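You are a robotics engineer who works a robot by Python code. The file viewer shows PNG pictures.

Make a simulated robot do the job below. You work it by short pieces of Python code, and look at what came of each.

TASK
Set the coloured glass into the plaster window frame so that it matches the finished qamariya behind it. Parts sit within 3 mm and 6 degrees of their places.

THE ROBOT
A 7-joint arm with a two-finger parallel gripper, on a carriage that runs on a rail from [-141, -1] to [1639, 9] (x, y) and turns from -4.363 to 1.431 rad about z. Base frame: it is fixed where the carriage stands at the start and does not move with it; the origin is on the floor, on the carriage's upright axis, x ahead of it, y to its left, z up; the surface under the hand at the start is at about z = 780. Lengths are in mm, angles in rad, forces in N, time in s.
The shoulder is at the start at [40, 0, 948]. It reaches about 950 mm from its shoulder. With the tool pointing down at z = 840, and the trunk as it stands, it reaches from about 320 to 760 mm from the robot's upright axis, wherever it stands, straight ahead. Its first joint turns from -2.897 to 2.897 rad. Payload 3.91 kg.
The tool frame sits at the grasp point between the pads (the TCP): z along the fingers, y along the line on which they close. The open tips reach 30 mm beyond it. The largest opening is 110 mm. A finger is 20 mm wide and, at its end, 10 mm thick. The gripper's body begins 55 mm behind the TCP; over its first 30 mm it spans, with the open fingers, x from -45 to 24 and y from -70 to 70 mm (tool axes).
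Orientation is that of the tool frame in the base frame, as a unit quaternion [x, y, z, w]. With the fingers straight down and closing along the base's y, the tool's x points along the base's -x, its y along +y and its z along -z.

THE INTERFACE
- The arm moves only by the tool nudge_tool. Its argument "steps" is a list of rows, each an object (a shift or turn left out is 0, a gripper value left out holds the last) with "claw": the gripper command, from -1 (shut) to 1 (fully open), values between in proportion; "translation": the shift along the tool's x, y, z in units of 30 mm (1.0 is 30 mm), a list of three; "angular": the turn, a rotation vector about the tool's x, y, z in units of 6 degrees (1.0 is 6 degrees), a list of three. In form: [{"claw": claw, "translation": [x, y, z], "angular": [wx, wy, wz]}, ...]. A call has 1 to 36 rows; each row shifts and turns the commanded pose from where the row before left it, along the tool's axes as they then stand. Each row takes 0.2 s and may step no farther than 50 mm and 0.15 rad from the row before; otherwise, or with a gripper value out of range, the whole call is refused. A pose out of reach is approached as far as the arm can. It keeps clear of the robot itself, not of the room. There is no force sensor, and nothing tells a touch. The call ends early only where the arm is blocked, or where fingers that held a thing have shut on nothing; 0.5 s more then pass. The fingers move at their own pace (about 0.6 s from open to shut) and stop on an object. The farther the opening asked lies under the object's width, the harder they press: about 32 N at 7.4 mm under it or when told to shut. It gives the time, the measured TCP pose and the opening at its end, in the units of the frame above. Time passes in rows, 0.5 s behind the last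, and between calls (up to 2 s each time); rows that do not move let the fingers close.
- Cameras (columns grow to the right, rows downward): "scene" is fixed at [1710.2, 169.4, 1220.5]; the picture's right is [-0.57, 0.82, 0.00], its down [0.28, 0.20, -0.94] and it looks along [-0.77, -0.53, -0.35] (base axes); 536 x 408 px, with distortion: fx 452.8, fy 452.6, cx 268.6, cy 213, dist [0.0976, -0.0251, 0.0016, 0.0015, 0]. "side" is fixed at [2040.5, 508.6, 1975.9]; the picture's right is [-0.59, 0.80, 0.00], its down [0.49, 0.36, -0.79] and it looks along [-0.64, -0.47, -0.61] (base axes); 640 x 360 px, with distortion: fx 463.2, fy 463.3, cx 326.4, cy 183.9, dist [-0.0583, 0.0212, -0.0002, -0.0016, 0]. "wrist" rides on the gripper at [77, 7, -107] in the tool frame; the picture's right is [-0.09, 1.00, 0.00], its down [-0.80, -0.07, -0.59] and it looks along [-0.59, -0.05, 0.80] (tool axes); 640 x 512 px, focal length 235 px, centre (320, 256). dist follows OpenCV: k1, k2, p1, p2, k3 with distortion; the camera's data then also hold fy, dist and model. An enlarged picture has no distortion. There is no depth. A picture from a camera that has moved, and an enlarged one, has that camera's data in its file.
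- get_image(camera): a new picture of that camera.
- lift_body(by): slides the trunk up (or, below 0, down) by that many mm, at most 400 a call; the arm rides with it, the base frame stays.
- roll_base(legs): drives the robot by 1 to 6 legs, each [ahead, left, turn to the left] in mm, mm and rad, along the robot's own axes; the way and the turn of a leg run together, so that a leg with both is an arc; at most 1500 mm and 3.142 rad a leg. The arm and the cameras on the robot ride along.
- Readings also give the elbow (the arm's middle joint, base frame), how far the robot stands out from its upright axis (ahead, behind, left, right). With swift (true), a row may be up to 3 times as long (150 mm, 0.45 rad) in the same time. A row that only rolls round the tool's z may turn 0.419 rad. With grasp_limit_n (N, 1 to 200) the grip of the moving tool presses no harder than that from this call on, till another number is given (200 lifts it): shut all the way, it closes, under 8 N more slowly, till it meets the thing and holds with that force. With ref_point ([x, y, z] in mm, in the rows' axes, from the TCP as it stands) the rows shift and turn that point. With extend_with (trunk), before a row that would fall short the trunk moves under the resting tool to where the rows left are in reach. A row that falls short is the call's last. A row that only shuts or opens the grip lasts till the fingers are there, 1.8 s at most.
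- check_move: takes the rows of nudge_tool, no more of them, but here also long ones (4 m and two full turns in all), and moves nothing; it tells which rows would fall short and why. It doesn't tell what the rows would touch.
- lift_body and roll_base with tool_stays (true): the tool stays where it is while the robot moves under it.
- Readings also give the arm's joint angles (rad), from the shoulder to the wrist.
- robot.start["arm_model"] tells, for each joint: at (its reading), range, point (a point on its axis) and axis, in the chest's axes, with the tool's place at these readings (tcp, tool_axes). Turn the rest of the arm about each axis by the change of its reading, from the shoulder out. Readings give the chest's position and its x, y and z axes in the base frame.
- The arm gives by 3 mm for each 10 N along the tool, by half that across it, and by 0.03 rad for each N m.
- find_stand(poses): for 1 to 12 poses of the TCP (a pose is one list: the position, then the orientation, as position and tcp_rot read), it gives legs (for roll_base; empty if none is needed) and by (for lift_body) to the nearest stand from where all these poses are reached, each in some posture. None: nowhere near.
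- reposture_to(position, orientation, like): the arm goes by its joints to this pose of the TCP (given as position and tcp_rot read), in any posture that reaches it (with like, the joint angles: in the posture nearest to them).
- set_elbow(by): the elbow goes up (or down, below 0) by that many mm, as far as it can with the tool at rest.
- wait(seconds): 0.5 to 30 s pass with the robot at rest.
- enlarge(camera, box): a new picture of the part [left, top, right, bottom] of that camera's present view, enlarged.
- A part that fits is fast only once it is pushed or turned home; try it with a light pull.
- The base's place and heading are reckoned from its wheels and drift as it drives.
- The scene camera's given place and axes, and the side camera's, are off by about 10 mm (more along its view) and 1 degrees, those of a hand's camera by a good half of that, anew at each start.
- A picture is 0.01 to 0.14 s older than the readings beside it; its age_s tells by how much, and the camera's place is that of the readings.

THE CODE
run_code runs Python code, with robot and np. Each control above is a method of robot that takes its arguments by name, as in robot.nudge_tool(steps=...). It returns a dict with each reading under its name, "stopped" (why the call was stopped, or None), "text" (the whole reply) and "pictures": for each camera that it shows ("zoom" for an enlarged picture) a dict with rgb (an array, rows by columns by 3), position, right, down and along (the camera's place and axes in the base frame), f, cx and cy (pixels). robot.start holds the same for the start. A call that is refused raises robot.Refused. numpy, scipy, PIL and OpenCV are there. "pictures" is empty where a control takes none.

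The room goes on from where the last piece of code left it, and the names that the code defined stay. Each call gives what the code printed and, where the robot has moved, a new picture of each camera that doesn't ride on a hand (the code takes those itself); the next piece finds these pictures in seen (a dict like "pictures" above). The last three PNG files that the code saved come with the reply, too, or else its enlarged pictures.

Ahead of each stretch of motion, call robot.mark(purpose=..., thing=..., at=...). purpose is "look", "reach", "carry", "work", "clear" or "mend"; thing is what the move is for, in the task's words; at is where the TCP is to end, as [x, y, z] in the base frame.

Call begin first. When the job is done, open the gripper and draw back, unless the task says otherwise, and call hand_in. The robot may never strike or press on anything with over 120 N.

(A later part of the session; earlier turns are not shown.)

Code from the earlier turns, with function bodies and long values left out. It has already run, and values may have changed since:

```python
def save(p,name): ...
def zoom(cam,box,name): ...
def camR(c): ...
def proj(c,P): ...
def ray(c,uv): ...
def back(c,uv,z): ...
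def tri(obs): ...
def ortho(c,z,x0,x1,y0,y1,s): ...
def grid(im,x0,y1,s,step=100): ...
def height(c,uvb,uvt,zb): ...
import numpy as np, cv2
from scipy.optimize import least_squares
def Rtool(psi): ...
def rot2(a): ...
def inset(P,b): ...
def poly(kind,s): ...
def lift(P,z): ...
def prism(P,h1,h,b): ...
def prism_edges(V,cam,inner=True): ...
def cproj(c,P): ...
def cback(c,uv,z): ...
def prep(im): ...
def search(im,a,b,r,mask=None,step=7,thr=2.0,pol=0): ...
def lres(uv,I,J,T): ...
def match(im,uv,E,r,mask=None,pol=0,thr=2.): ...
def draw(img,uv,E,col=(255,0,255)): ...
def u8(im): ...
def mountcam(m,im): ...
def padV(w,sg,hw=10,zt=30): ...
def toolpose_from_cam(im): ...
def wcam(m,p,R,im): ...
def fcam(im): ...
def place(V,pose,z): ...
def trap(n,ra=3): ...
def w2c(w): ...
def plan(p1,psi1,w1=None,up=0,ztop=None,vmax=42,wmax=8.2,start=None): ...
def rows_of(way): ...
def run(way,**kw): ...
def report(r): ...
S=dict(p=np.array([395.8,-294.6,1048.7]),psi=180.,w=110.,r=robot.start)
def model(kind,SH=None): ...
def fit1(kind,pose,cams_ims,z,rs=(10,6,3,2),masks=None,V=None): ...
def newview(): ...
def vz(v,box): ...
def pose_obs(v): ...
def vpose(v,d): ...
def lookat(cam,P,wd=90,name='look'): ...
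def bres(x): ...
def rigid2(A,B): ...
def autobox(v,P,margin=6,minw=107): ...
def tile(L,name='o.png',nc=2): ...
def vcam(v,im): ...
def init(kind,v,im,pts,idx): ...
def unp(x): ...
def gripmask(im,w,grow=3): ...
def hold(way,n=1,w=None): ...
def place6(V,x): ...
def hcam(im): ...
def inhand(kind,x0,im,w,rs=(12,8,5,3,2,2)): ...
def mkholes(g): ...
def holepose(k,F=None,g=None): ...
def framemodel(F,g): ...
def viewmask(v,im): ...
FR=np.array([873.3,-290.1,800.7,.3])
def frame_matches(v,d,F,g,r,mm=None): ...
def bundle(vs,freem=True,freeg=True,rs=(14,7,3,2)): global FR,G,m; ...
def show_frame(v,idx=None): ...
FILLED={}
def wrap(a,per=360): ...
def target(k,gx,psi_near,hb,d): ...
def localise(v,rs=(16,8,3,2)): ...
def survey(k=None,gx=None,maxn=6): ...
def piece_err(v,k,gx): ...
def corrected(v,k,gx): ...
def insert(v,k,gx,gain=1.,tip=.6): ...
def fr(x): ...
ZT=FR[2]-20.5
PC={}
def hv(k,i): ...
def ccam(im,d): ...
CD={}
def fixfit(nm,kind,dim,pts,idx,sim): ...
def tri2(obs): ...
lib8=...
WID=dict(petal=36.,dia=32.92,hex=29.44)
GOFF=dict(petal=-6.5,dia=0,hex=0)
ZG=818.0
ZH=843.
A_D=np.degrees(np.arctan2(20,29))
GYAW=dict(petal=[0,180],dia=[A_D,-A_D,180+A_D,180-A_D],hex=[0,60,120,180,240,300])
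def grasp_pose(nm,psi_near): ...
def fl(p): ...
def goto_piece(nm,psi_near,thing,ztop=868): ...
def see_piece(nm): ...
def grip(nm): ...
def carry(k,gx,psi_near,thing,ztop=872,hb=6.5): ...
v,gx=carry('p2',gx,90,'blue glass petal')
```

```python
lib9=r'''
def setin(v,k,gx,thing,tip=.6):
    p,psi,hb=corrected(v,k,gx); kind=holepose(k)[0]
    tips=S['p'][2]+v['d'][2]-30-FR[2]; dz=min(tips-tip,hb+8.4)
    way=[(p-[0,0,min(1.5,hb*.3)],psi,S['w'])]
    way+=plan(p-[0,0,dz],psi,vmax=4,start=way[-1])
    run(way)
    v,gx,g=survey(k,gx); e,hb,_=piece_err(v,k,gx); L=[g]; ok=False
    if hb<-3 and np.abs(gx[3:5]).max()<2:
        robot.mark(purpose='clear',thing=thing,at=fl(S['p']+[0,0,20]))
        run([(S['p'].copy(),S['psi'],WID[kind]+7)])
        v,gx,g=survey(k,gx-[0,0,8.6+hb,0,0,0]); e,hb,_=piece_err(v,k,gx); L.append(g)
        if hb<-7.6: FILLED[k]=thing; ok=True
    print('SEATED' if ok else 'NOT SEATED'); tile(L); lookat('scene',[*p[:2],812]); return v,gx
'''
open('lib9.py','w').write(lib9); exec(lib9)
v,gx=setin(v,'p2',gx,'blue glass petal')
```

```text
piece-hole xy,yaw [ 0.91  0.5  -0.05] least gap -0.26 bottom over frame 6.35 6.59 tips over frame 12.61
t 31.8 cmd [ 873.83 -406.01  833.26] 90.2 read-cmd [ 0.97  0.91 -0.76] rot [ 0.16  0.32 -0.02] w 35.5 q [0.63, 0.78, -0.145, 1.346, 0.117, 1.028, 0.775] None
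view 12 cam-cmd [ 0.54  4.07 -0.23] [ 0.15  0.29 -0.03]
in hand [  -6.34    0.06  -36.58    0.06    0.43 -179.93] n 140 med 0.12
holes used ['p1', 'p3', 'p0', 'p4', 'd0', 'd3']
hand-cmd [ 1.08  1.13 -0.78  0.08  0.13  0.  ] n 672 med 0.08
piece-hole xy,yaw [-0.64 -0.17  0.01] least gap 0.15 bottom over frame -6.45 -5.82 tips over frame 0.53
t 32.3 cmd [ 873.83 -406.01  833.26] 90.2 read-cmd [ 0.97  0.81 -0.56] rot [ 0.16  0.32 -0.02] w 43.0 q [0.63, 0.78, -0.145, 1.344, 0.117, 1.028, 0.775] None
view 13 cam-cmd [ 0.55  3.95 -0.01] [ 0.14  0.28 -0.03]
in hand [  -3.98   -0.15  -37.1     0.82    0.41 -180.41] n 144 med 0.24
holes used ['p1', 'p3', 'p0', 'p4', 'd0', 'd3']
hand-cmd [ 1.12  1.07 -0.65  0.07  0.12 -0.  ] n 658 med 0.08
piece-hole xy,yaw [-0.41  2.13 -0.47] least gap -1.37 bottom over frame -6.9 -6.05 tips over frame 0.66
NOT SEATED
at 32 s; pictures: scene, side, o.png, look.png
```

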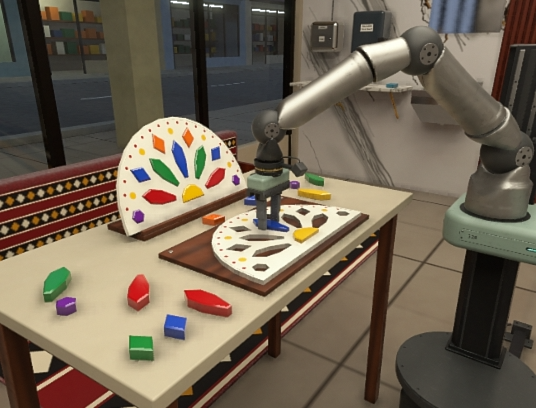

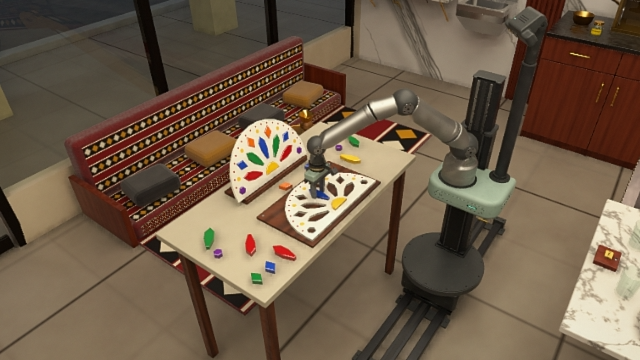

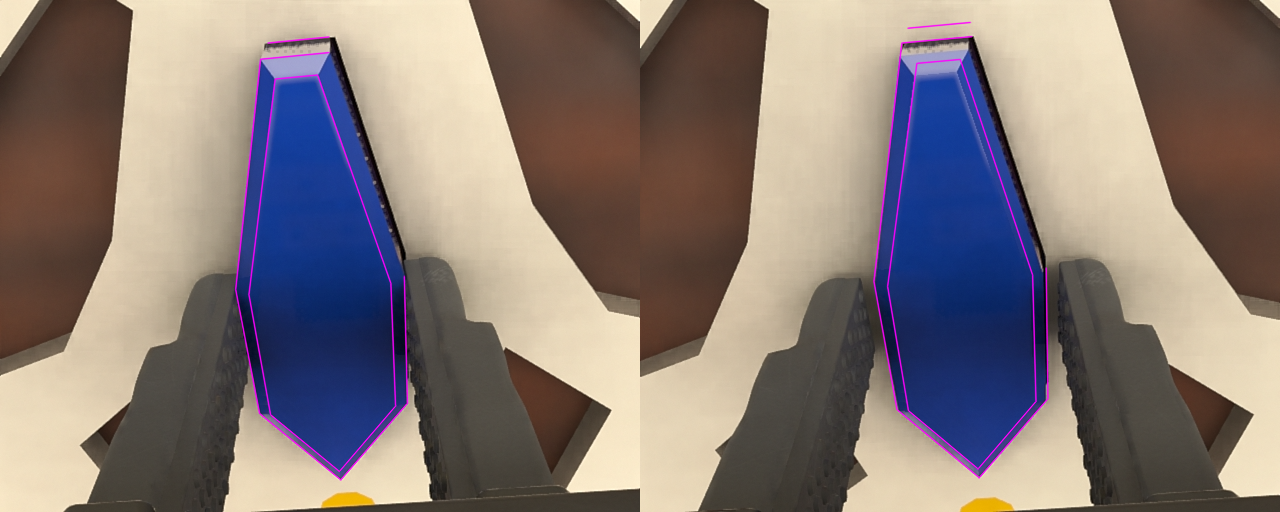

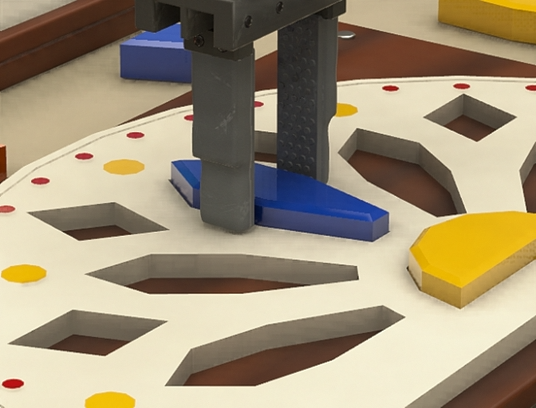

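```python
lib10=r'''
def top_edges(W,cam,inner=True):
    n=len(W)//3; return [e for e in prism_edges(W,cam,inner) if min(e)>=n]
def inhand(kind,x0,im,w,rs=(12,8,5,3,2,2)):
    V=model(kind); c=hcam(im); x=np.array(x0,float); mk=gripmask(im,w,2)
    sunk=825<S['p'][2]<FR[2]+37
    if sunk: rs=(4,3,2,2)
    ed=top_edges if sunk else prism_edges
    for r in rs:
        W=place6(V,x); mm=match(im,cproj(c,W),ed(W,c[0],inner=r<6),r,mk)
        sg=np.array([3,3,.3,.2,.2,3]) if r>5 else np.array([3,3,2,2,2,3])
        f=lambda x:np.r_[lres(cproj(c,place6(V,x)),*mm),(x-x0)/sg*.5]
        x=least_squares(f,x,loss='soft_l1' if r>5 else 'cauchy',f_scale=r/4).x
    g=u8(im); W=place6(V,x); draw(g,cproj(c,W),ed(W,c[0]))
    print('in hand',x,'n',len(mm[0]),'med',np.median(np.abs(f(x))).round(2)); return x,g
def seat_check(k,v=None,side=False):
    kind,hp=holepose(k); V=model(kind); n=len(V)//3; x0=np.r_[hp[:2],FR[2]-8.6,0,0,hp[2]]; x=x0.copy()
    im=lookat('scene',[*hp[:2],806],name='tmp'); T=[(ccam(im,CD['scene']),im,None)]
    if side: im=lookat('side',[*hp[:2],806],107,name='tmp'); T.append((ccam(im,CD['side']),im,None))
    if v is not None:
        a=robot.enlarge(camera='wrist',box=[int(b) for b in autobox(v,place6(V,x),12)])['pictures']['zoom']; T.append((vcam(v,a),a,gripmask(a,v['w'],2)))
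    for r in(5,4,3,2,2):
        W=place6(V,x); M=[match(im,cproj(c,W),top_edges(W,c[0]),r,mk) for c,im,mk in T]
        f=lambda x:np.concatenate([lres(cproj(c,place6(V,x)),*q) for (c,im,mk),q in zip(T,M) if len(q[0])]+[(x-x0)/4])
        x=least_squares(f,x,loss='cauchy',f_scale=r/4).x
    W=place6(V,x); L=[]
    for c,im,mk in T:
        g=u8(im); draw(g,cproj(c,W),top_edges(W,c[0])); G_=np.zeros((512,640,3),np.uint8); G_[:g.shape[0],:g.shape[1]]=g; L.append(G_)
    print(k,'off its seat (x,y,z,roll,pitch,yaw)',x-x0,[len(q[0]) for q in M],np.median(np.abs(f(x))).round(2))
    import os; os.remove('tmp.png')
    return x-x0,L
def setin(v,k,gx,thing,tip=.6):
    p,psi,hb=corrected(v,k,gx); kind=holepose(k)[0]
    p=S['p']+.9*(p-S['p'])
    tips=S['p'][2]+v['d'][2]-30-FR[2]; dz=min(tips-tip,hb+8.4)
    way=[(p-[0,0,min(1.5,hb*.3)],psi,S['w'])]
    way+=plan(p-[0,0,dz],psi,vmax=4,start=way[-1])
    run(way)
    v,gx,g=survey(k,gx); e,hb,_=piece_err(v,k,gx); L=[g]; ok=False
    if hb<-3 and np.abs(gx[3:5]).max()<2:
        robot.mark(purpose='clear',thing=thing,at=fl(S['p']))
        run([(S['p'].copy(),S['psi'],WID[kind]+7)])
        FILLED[k]=thing; d=v['d']; v=newview(); v['d']=d
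        e,L2=seat_check(k,v); L=L2; ok=abs(e[2])<1
    print('SEATED' if ok else 'NOT SEATED'); tile(L); return v,gx
'''
open('lib10.py','w').write(lib10); exec(lib10)
e,L=seat_check('p2',v); e2,L2=seat_check('sun',None,True); tile(L+L2); FILLED['p2']='blue'
```

```text
p2 off its seat (x,y,z,roll,pitch,yaw) [-0.49  0.01  0.02  0.06 -0.17 -0.08] [68, 163] 0.1
sun off its seat (x,y,z,roll,pitch,yaw) [-0.54 -0.21 -0.28  0.09  0.01  0.22] [53, 37] 0.11
at 32 s; pictures: o.png
```

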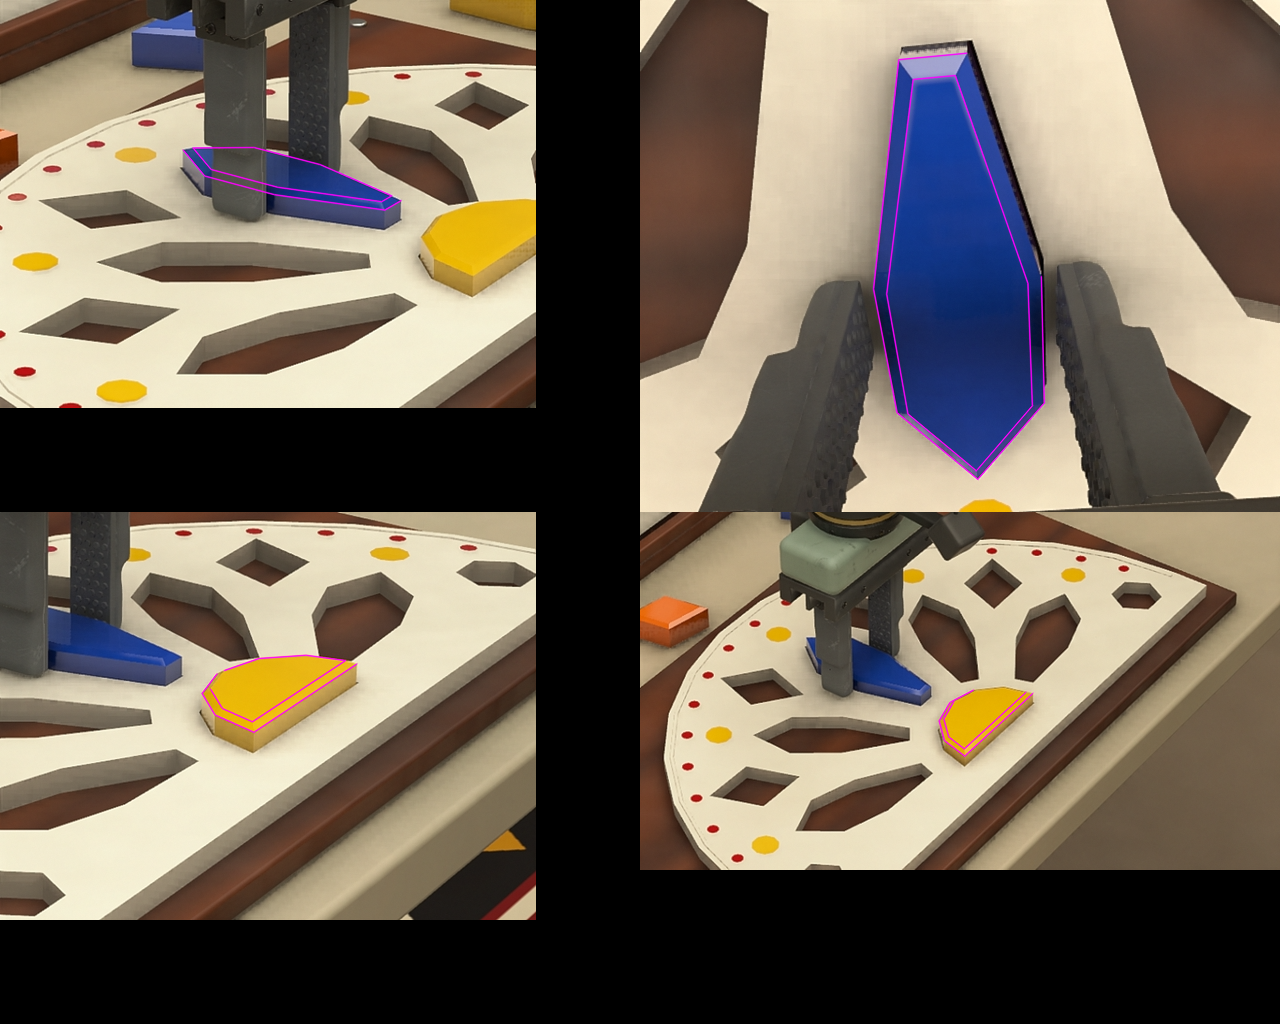

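```python
S['d']=np.array([.9,.5,-.4,0,0,.05])
v=goto_piece('green petal L',64,'green glass petal')
```

```text
t 36.2 cmd [ 430.71 -525.26  843.4 ] 64.2 read-cmd [ 2.99 -2.44 -1.4 ] rot [ 0.06 -0.1   0.2 ] w 49.9 q [1.279, 0.576, -0.332, 1.724, 0.236, 0.885, 0.307] None
view 14 cam-cmd [ 3.52 -0.1  -1.14] [ 0.15 -0.24  0.07]
green petal L seen [ 433.9  -516.12   64.31  781.76] change [-0.53  2.78  0.03  0.3 ] n 162 med 0.09
at 36 s; pictures: scene, side, o.png
```

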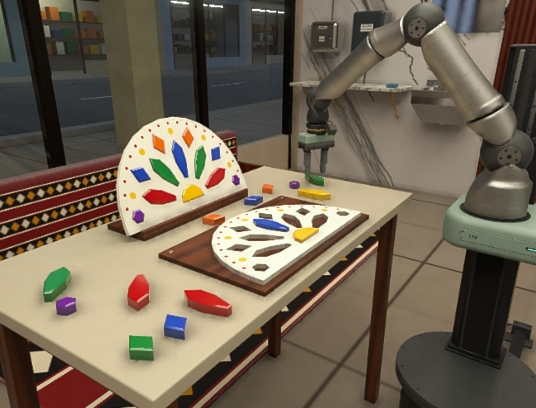

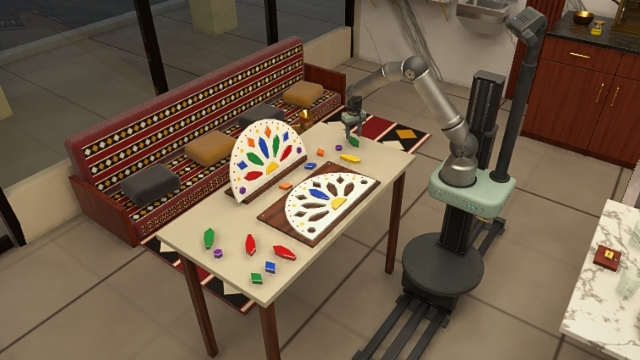

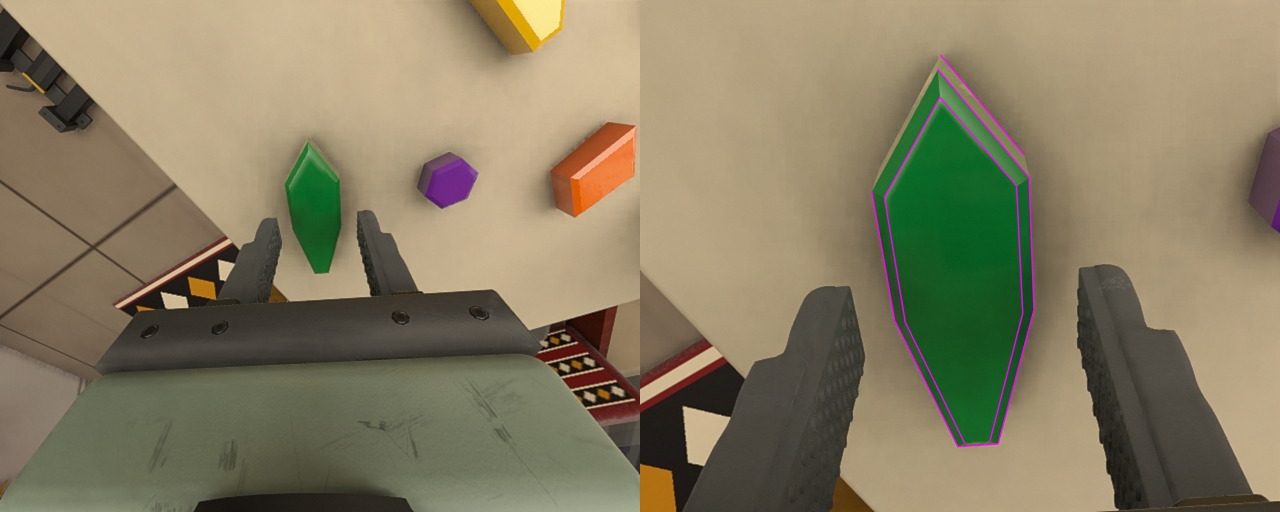

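```python
gx=grip('green petal L')
v,gx=carry('p1',gx,234,'green glass petal')
```

```text
t 38.0 cmd [ 430.18 -522.48  818.58] 64.2 read-cmd [ 2.12 -0.72 -0.08] rot [ 0.06 -0.1   0.22] w 35.6 q [1.286, 0.606, -0.323, 1.754, 0.251, 0.826, 0.293] None
view 15 cam-cmd [ 1.93  1.02 -0.03] [ 0.15 -0.11  0.12]
in hand [  5.86   0.01 -36.6   -0.08   0.21  -0.05] n 130 med 0.08
t 43.9 cmd [ 806.74 -383.94  845.46] 234.2 read-cmd [ 0.66  0.54 -1.06] rot [ 0.26 -0.25  0.26] w 35.6 q [1.035, 0.632, 0.372, 1.628, -0.265, 0.932, -1.52] None
view 16 cam-cmd [ 1.42  2.15 -1.03] [ 0.09 -0.27  0.15]
in hand [  6.05  -0.01 -36.32  -0.01   0.02  -0.06] n 139 med 0.13
holes used ['d0', 'd1', 'p0', 'p3', 'd2', 'h0']
hand-cmd [ 0.92  1.46 -1.4   0.15 -0.25  0.19] n 528 med 0.08
piece-hole xy,yaw [0.06 0.89 0.13] least gap 0.01 bottom over frame 5.54 6.06 tips over frame 12.1
at 44 s; pictures: scene, side, o.png
```

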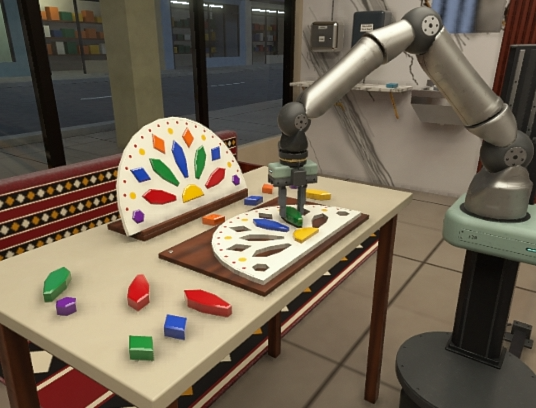

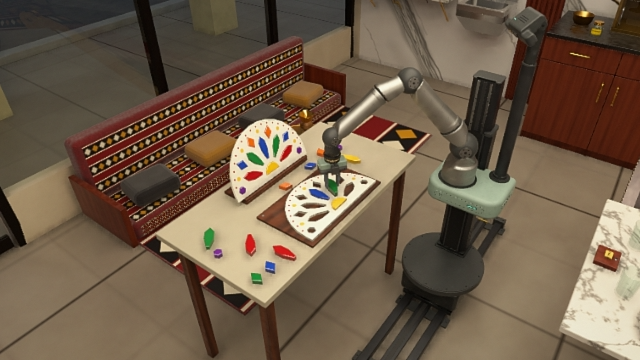

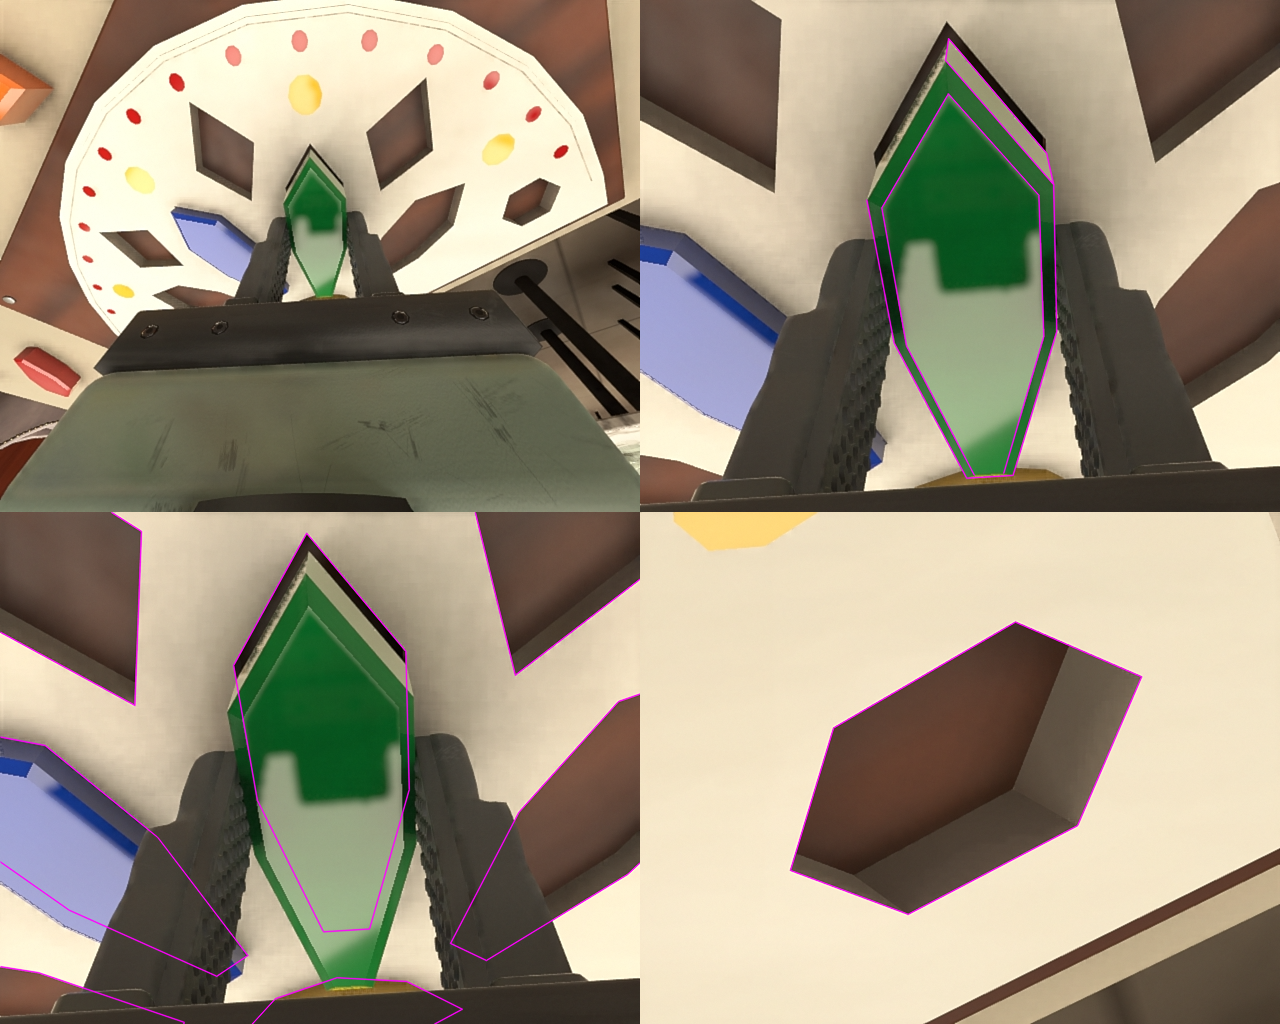

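```python
v,gx=setin(v,'p1',gx,'green glass petal')
```

```text
piece-hole xy,yaw [0.06 0.89 0.13] least gap 0.01 bottom over frame 5.54 6.06 tips over frame 12.1
t 45.1 cmd [ 806.7  -384.75  833.97] 234.1 read-cmd [ 0.4   0.85 -0.77] rot [0.36 0.05 0.3 ] w 35.6 q [1.031, 0.649, 0.365, 1.628, -0.272, 0.915, -1.517] None
view 17 cam-cmd [ 0.91 -0.19 -1.08] [ 0.02 -0.07  0.36]
in hand [  6.03  -0.01 -36.33  -0.02   0.05  -0.06] n 118 med 0.14
holes used ['d0', 'd1', 'p0', 'd2', 'h0']
hand-cmd [ 0.94  0.64 -0.7   0.19 -0.    0.33] n 423 med 0.08
piece-hole xy,yaw [-0.11 -0.69  0.14] least gap 0.1 bottom over frame -5.2 -4.81 tips over frame 1.3
t 45.9 cmd [ 806.7  -384.75  833.97] 234.1 read-cmd [ 0.4   0.85 -0.57] rot [ 0.15 -0.05  0.3 ] w 44.9 q [1.031, 0.649, 0.365, 1.628, -0.272, 0.915, -1.515] None
view 18 cam-cmd [ 0.96 -0.18 -0.9 ] [-0.02 -0.1   0.37]
p1 off its seat (x,y,z,roll,pitch,yaw) [-0.53 -1.05 -0.02  0.06  0.06 -0.03] [43, 160] 0.14
SEATED
at 46 s; pictures: scene, side, o.png
```

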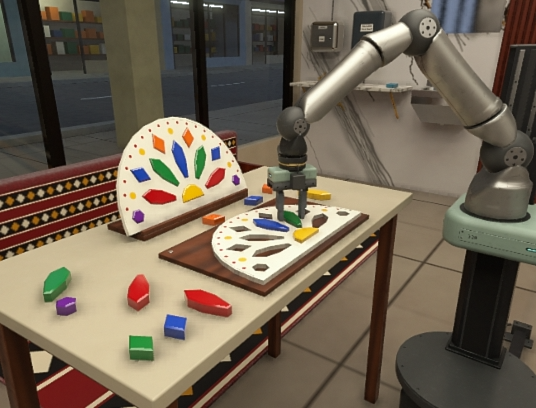

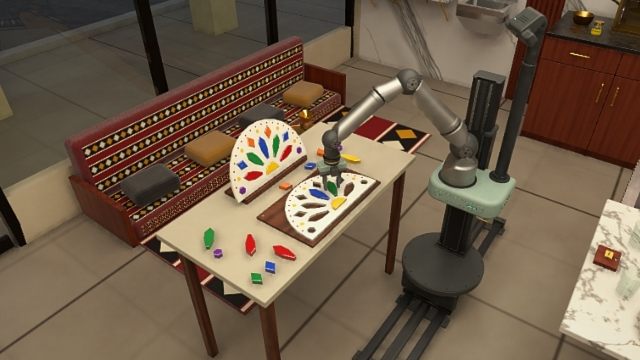

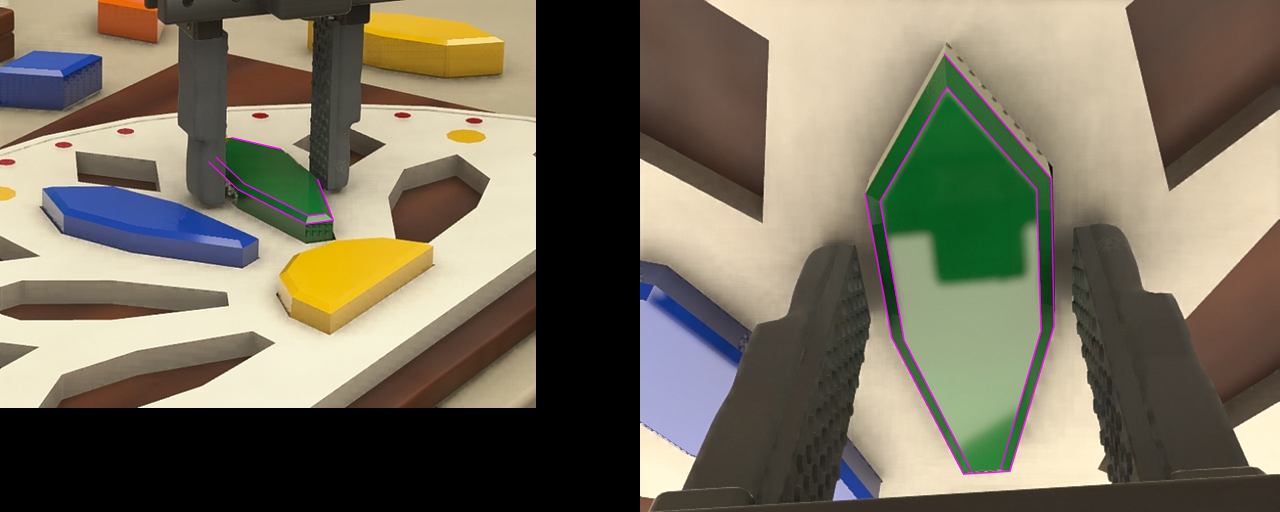

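```python
S['d']=np.array([1.2,-.8,-.6,0,0,.15])
v=goto_piece('hex L',176,'purple glass hexagon')
```

```text
t 49.2 cmd [ 517.55 -550.99  843.6 ] 176.2 read-cmd [ 2.05 -0.01 -0.2 ] rot [ 0.34 -0.01  0.32] w 44.9 q [1.449, 0.63, 0.105, 1.587, -0.073, 0.934, -1.26] None
view 19 cam-cmd [ 1.62  1.25 -1.37] [ 0.25 -0.06  0.32]
hex L seen [ 519.15 -551.97  176.4   781.57] change [ 0.4  -0.19  0.01  0.11] n 212 med 0.11
at 49 s; pictures: scene, side, o.png
```

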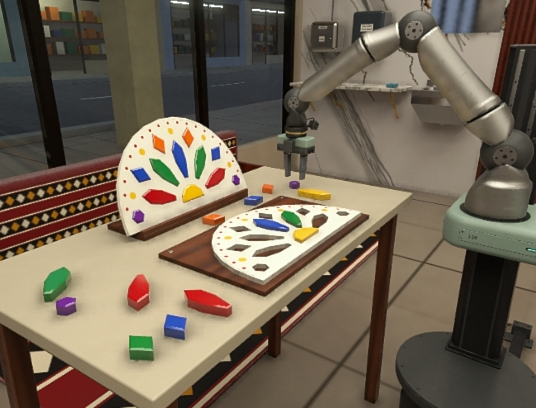

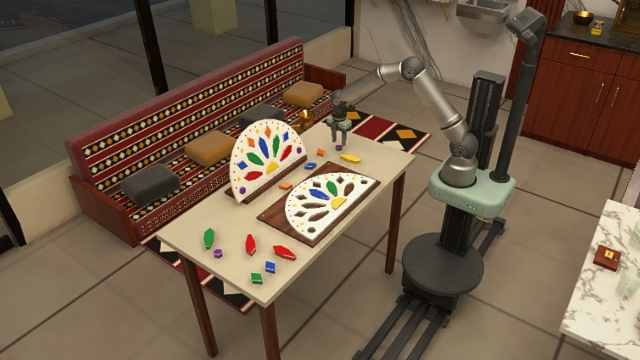

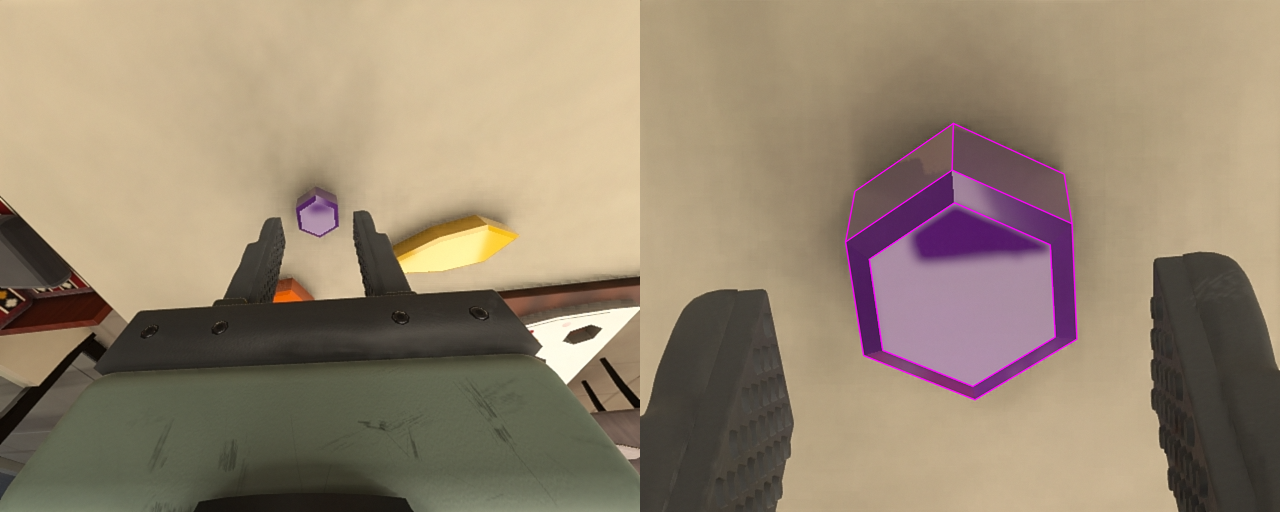

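```python
def carry(k,gx,psi_near,thing,ztop=872,hb=6.5):
    p,psi=target(k,gx,psi_near,hb,S['d']); way=plan(p+[0,0,2],psi,up=38,ztop=ztop); way.append((p,psi,S['w']))
    t=robot.check_move(steps=rows_of(way))['text']
    assert 'every row is in reach' in t,t
    robot.mark(purpose='carry',thing=thing,at=fl([*p[:2],FR[2]+30.8]))
    run(way)
    v,gx,g=survey(k,gx); piece_err(v,k,gx); tile([u8(v['full']),g]+show_frame(v,[0,-1])); return v,gx
gx=grip('hex L')
S['d']=np.array([.3,.7,-.4,0,0,.25])
v,gx=carry('h0',gx,120,'purple glass hexagon')
```

```text
t 51.5 cmd [ 517.95 -551.17  818.66] 176.1 read-cmd [ 1.65 -0.83 -0.66] rot [ 0.23 -0.01  0.13] w 28.6 q [1.443, 0.667, 0.098, 1.6, -0.077, 0.881, -1.25] None
view 20 cam-cmd [ 2.03  0.66 -0.83] [ 0.2  -0.06  0.12]
in hand [  0.09   0.05 -36.42   0.22   0.03   0.27] n 172 med 0.1
t 54.8 cmd [ 691.96 -299.49  845.28] 119.7 read-cmd [0.34 1.49 0.52] rot [ 0.1  -0.06  0.02] w 28.6 q [0.801, 0.305, -0.016, 2.128, 0.009, 0.709, 0.23] None
view 21 cam-cmd [ 1.43  2.55 -1.51] [ 0.11 -0.02 -0.02]
in hand [  0.11   0.05 -36.45   0.26  -0.13   0.27] n 177 med 0.12
holes used ['p0', 'p4', 'h1']
hand-cmd [ 0.19  1.39 -0.02  0.06 -0.06 -0.05] n 284 med 0.08
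piece-hole xy,yaw [-0.08  0.74 -0.3 ] least gap 0.01 bottom over frame 6.78 6.92 tips over frame 13.3
at 55 s; pictures: scene, side, o.png
```

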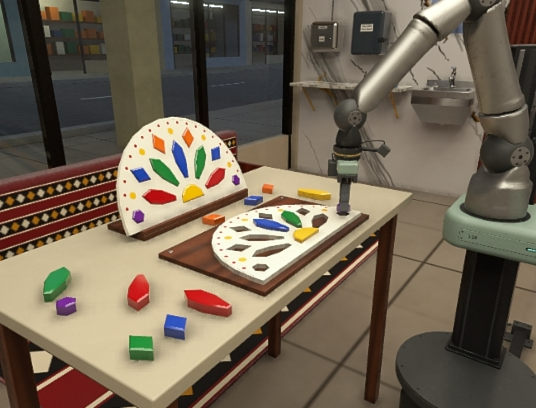

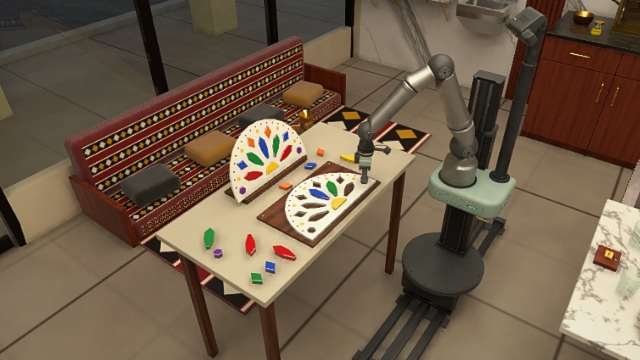

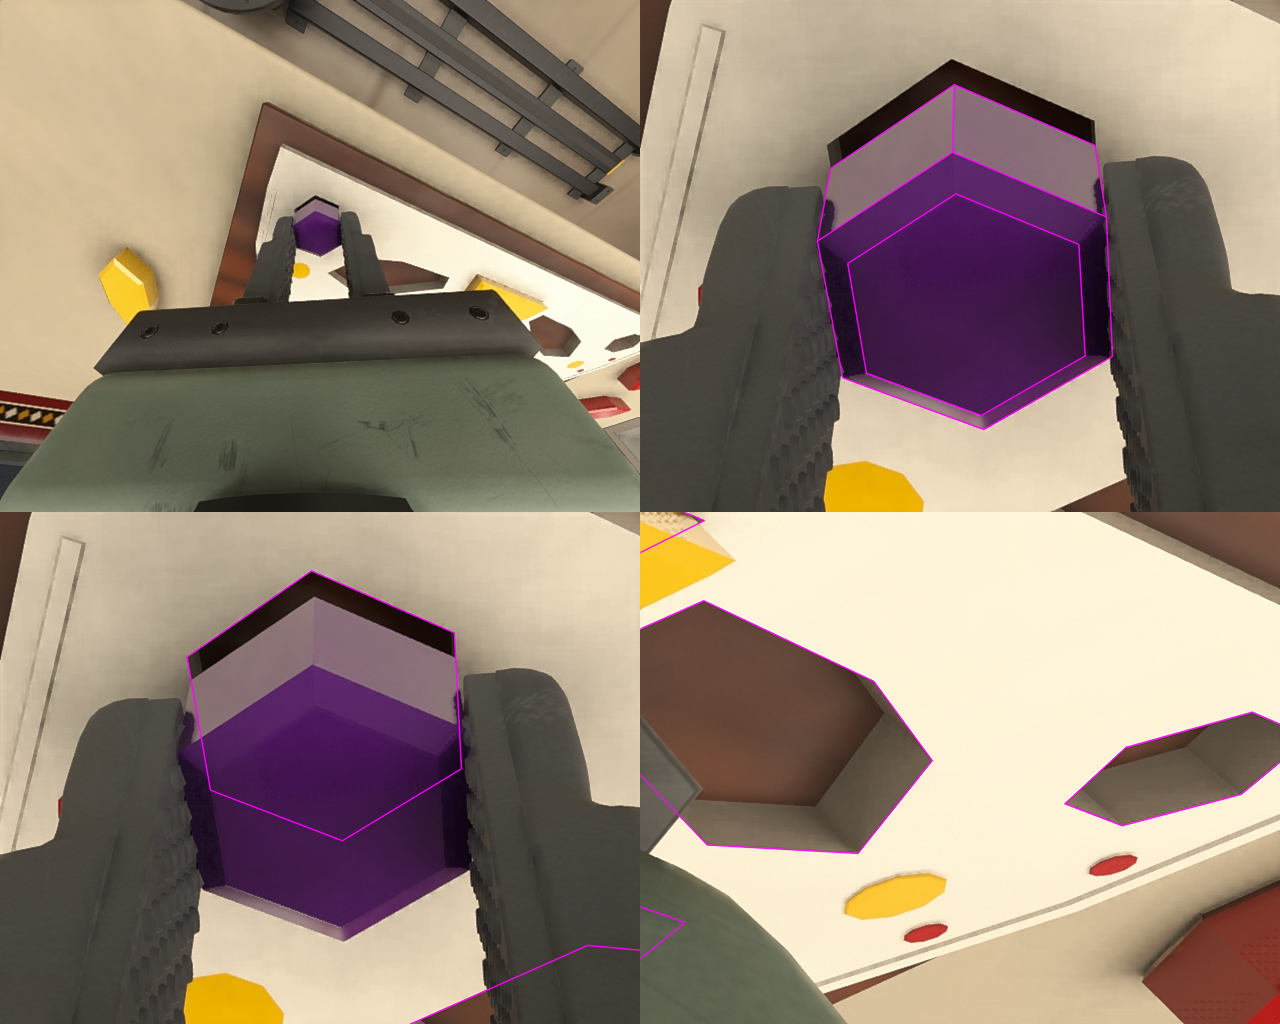

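```python
v,gx,g=survey('h0',gx)
v,gx=setin(v,'h0',gx,'purple glass hexagon')
```

```text
view 22 cam-cmd [ 1.43  2.55 -1.51] [ 0.11 -0.02 -0.02]
in hand [  0.11   0.05 -36.45   0.27  -0.13   0.27] n 174 med 0.12
holes used ['p0', 'p4', 'h1']
hand-cmd [ 0.19  1.39 -0.02  0.06 -0.06 -0.05] n 281 med 0.09
piece-hole xy,yaw [-0.09  0.74 -0.31] least gap 0.01 bottom over frame 6.79 6.93 tips over frame 13.31
t 56.4 cmd [ 692.04 -300.15  832.58] 120.0 read-cmd [ 1.06 -0.05 -0.68] rot [0.16 0.04 0.22] w 28.6 q [0.805, 0.333, -0.016, 2.133, 0.01, 0.675, 0.218] None
view 23 cam-cmd [ 1.74  2.54 -0.74] [ 0.14 -0.01  0.17]
in hand [ -0.1    0.05 -36.66   0.24   0.13   0.29] n 136 med 0.16
holes used ['p0', 'p4', 'h1']
hand-cmd [ 0.52  0.5  -0.63  0.07 -0.07  0.18] n 213 med 0.06
piece-hole xy,yaw [ 0.43 -0.98  0.26] least gap -0.22 bottom over frame -6.72 -6.62 tips over frame -0.01
t 57.2 cmd [ 692.04 -300.15  832.58] 120.0 read-cmd [ 0.96 -0.05 -0.58] rot [0.16 0.04 0.22] w 36.6 q [0.805, 0.333, -0.016, 2.133, 0.01, 0.675, 0.218] None
view 24 cam-cmd [ 1.65  2.62 -0.72] [ 0.13 -0.02  0.17]
h0 off its seat (x,y,z,roll,pitch,yaw) [ 1.31  1.15 -0.54  5.19 -3.56  1.58] [13, 97] 0.22
SEATED
at 57 s; pictures: scene, side, o.png
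```

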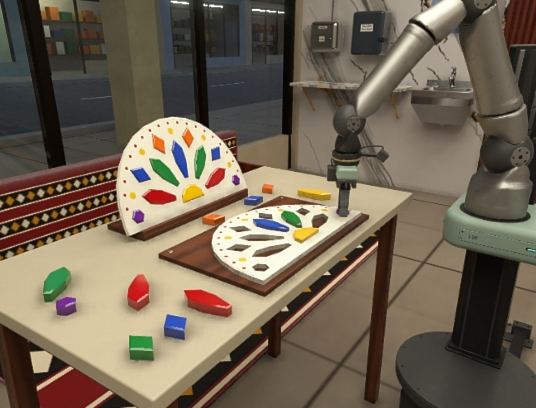

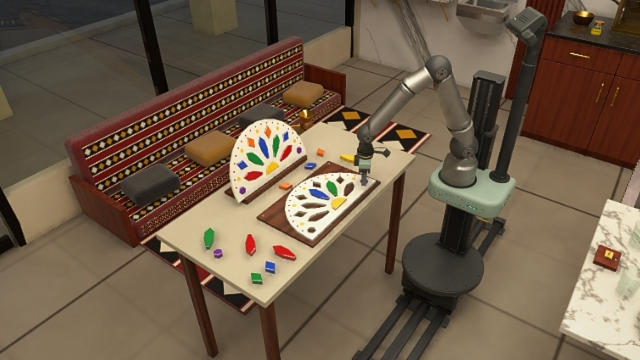

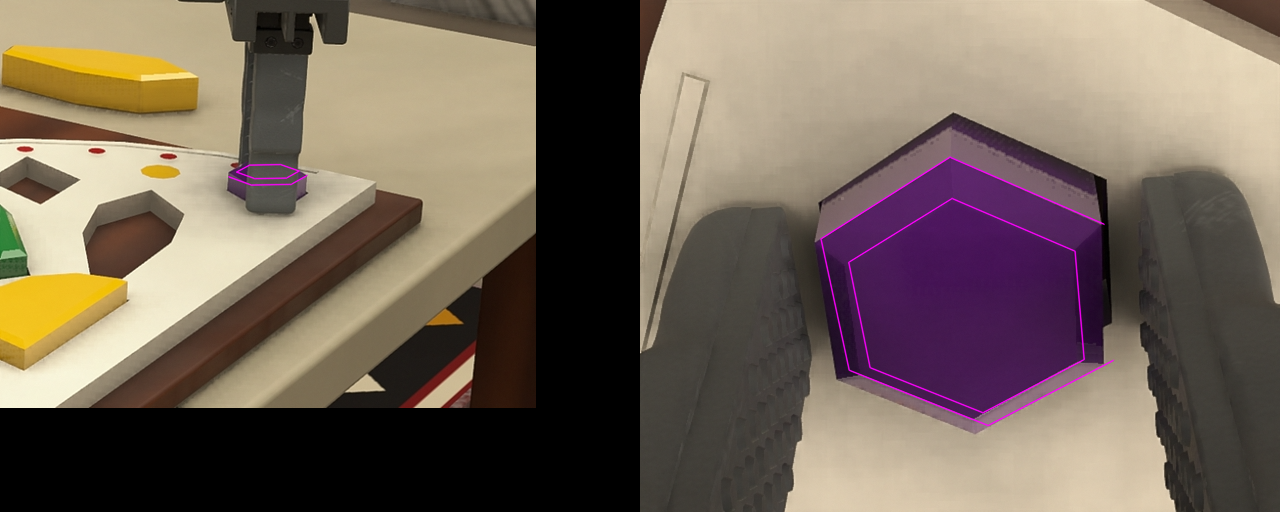

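```python
lib10=lib10.replace("p=S['p']+.9*(p-S['p'])","dp=p-S['p']; p=p-np.clip(.45*dp,-.45,.45)")
lib10=lib10.replace("""    for r in(5,4,3,2,2):
        W=place6(V,x); M=[match(im,cproj(c,W),top_edges(W,c[0]),r,mk) for c,im,mk in T]""","""    if pp is not None: x[[0,1,5]]+=pp
    for r in(6,5,4,3,2,2):
        sg=np.array([3,3,3,.2,.2,3]) if r>3 else 3
        W=place6(V,x); M=[match(im,cproj(c,W),top_edges(W,c[0]),r if mk is not None else min(r,3),mk) for c,im,mk in T]""").replace("[(x-x0)/4]","[(x-x0)/sg]").replace("side=False):","side=False,pp=None):").replace("seat_check(k,v);","seat_check(k,v,pp=e);")
exec(lib10)
S['d']=np.array([1.6,-.3,-.6,0,0,.15])
v=goto_piece('blue dia L',114,'blue glass diamond')
e,L=seat_check('h0',None,True); tile(L,'o2.png')
```

```text
t 60.3 cmd [ 715.85 -565.77  843.6 ] 114.2 read-cmd [ 1.05  0.87 -2.7 ] rot [ 0.25 -0.03  0.03] w 46.7 q [1.045, 0.841, -0.056, 1.194, 0.051, 1.112, 0.044] None
view 25 cam-cmd [ 1.22  0.17 -0.91] [ 0.41 -0.02  0.12]
blue dia L seen [ 718.18 -566.3   148.98  782.28] change [ 0.73 -0.23  0.02  0.82] n 137 med 0.09
h0 off its seat (x,y,z,roll,pitch,yaw) [ 0.22 -0.08  0.25  0.43 -0.14 -1.3 ] [23, 16] 0.1
at 60 s; pictures: scene, side, o.png, o2.png
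```

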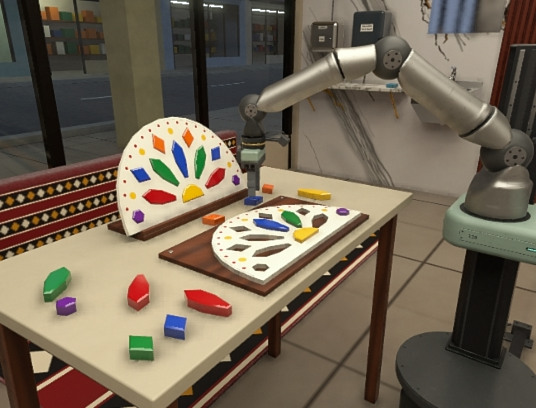

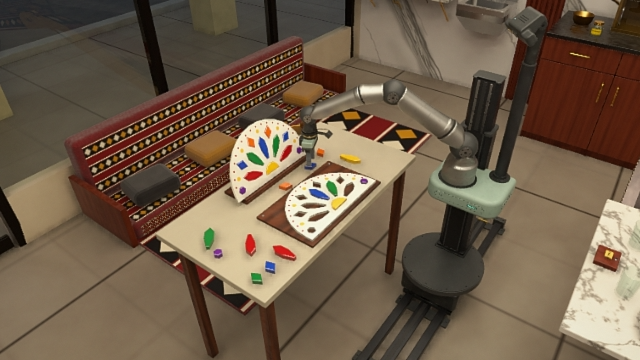

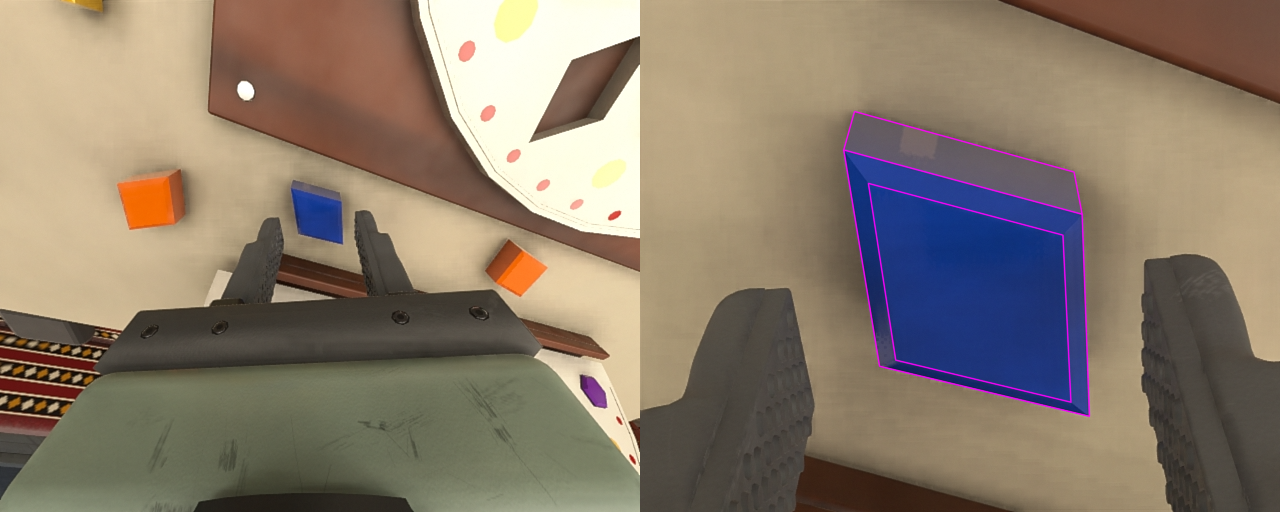

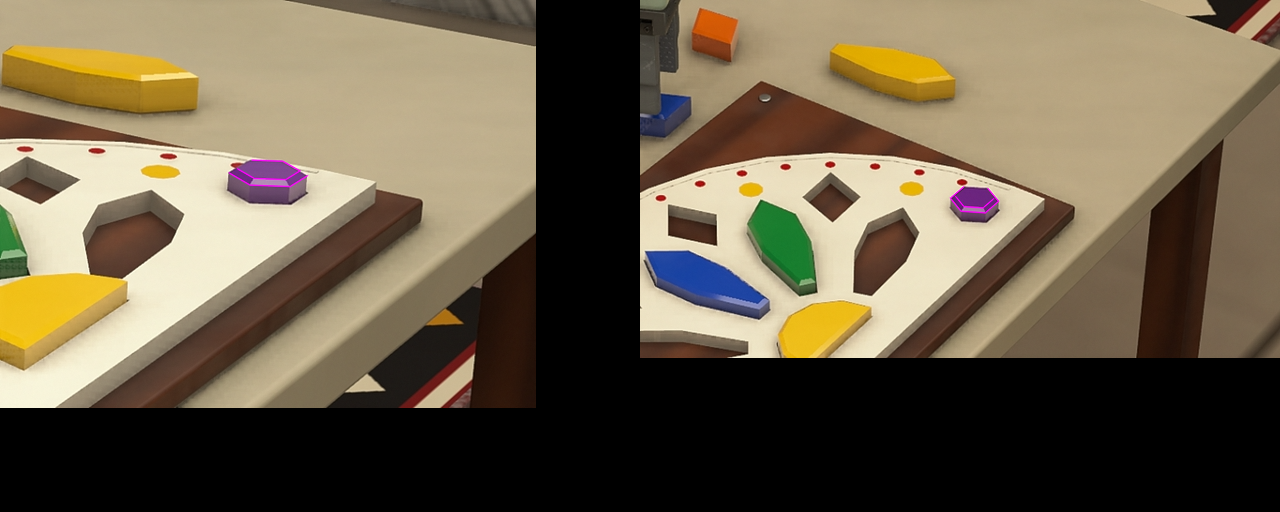

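```python
gx=grip('blue dia L')
S['d']=np.array([.6,.5,-.6,0,0,.15])
v,gx=carry('d0',gx,182,'blue glass diamond')
```

```text
t 62.2 cmd [ 716.58 -566.    819.09] 114.3 read-cmd [ 2.22  0.6  -1.39] rot [ 0.19 -0.12 -0.05] w 32.5 q [1.042, 0.867, -0.058, 1.213, 0.054, 1.066, 0.044] None
view 26 cam-cmd [ 2.08  2.1  -0.83] [ 0.38 -0.08 -0.06]
in hand [ -0.7    0.05 -36.87   0.25   0.18  34.72] n 115 med 0.09
t 65.6 cmd [ 738.15 -389.81  845.93] 181.4 read-cmd [ 1.45  0.71 -1.23] rot [ 0.35 -0.34 -0.  ] w 32.2 q [1.052, 0.52, 0.232, 1.789, -0.147, 0.848, -0.777] None
view 27 cam-cmd [ 0.62  1.17 -0.66] [ 0.11 -0.28  0.01]
in hand [ -0.61   0.05 -36.76   0.26   0.13  34.68] n 113 med 0.06
holes used ['p0']
hand-cmd [ 1.3   0.84 -1.11  0.22 -0.33  0.04] n 91 med 0.03
piece-hole xy,yaw [ 0.82  0.48 -0.15] least gap 0.11 bottom over frame 5.92 6.29 tips over frame 12.86
at 66 s; pictures: scene, side, o.png
```

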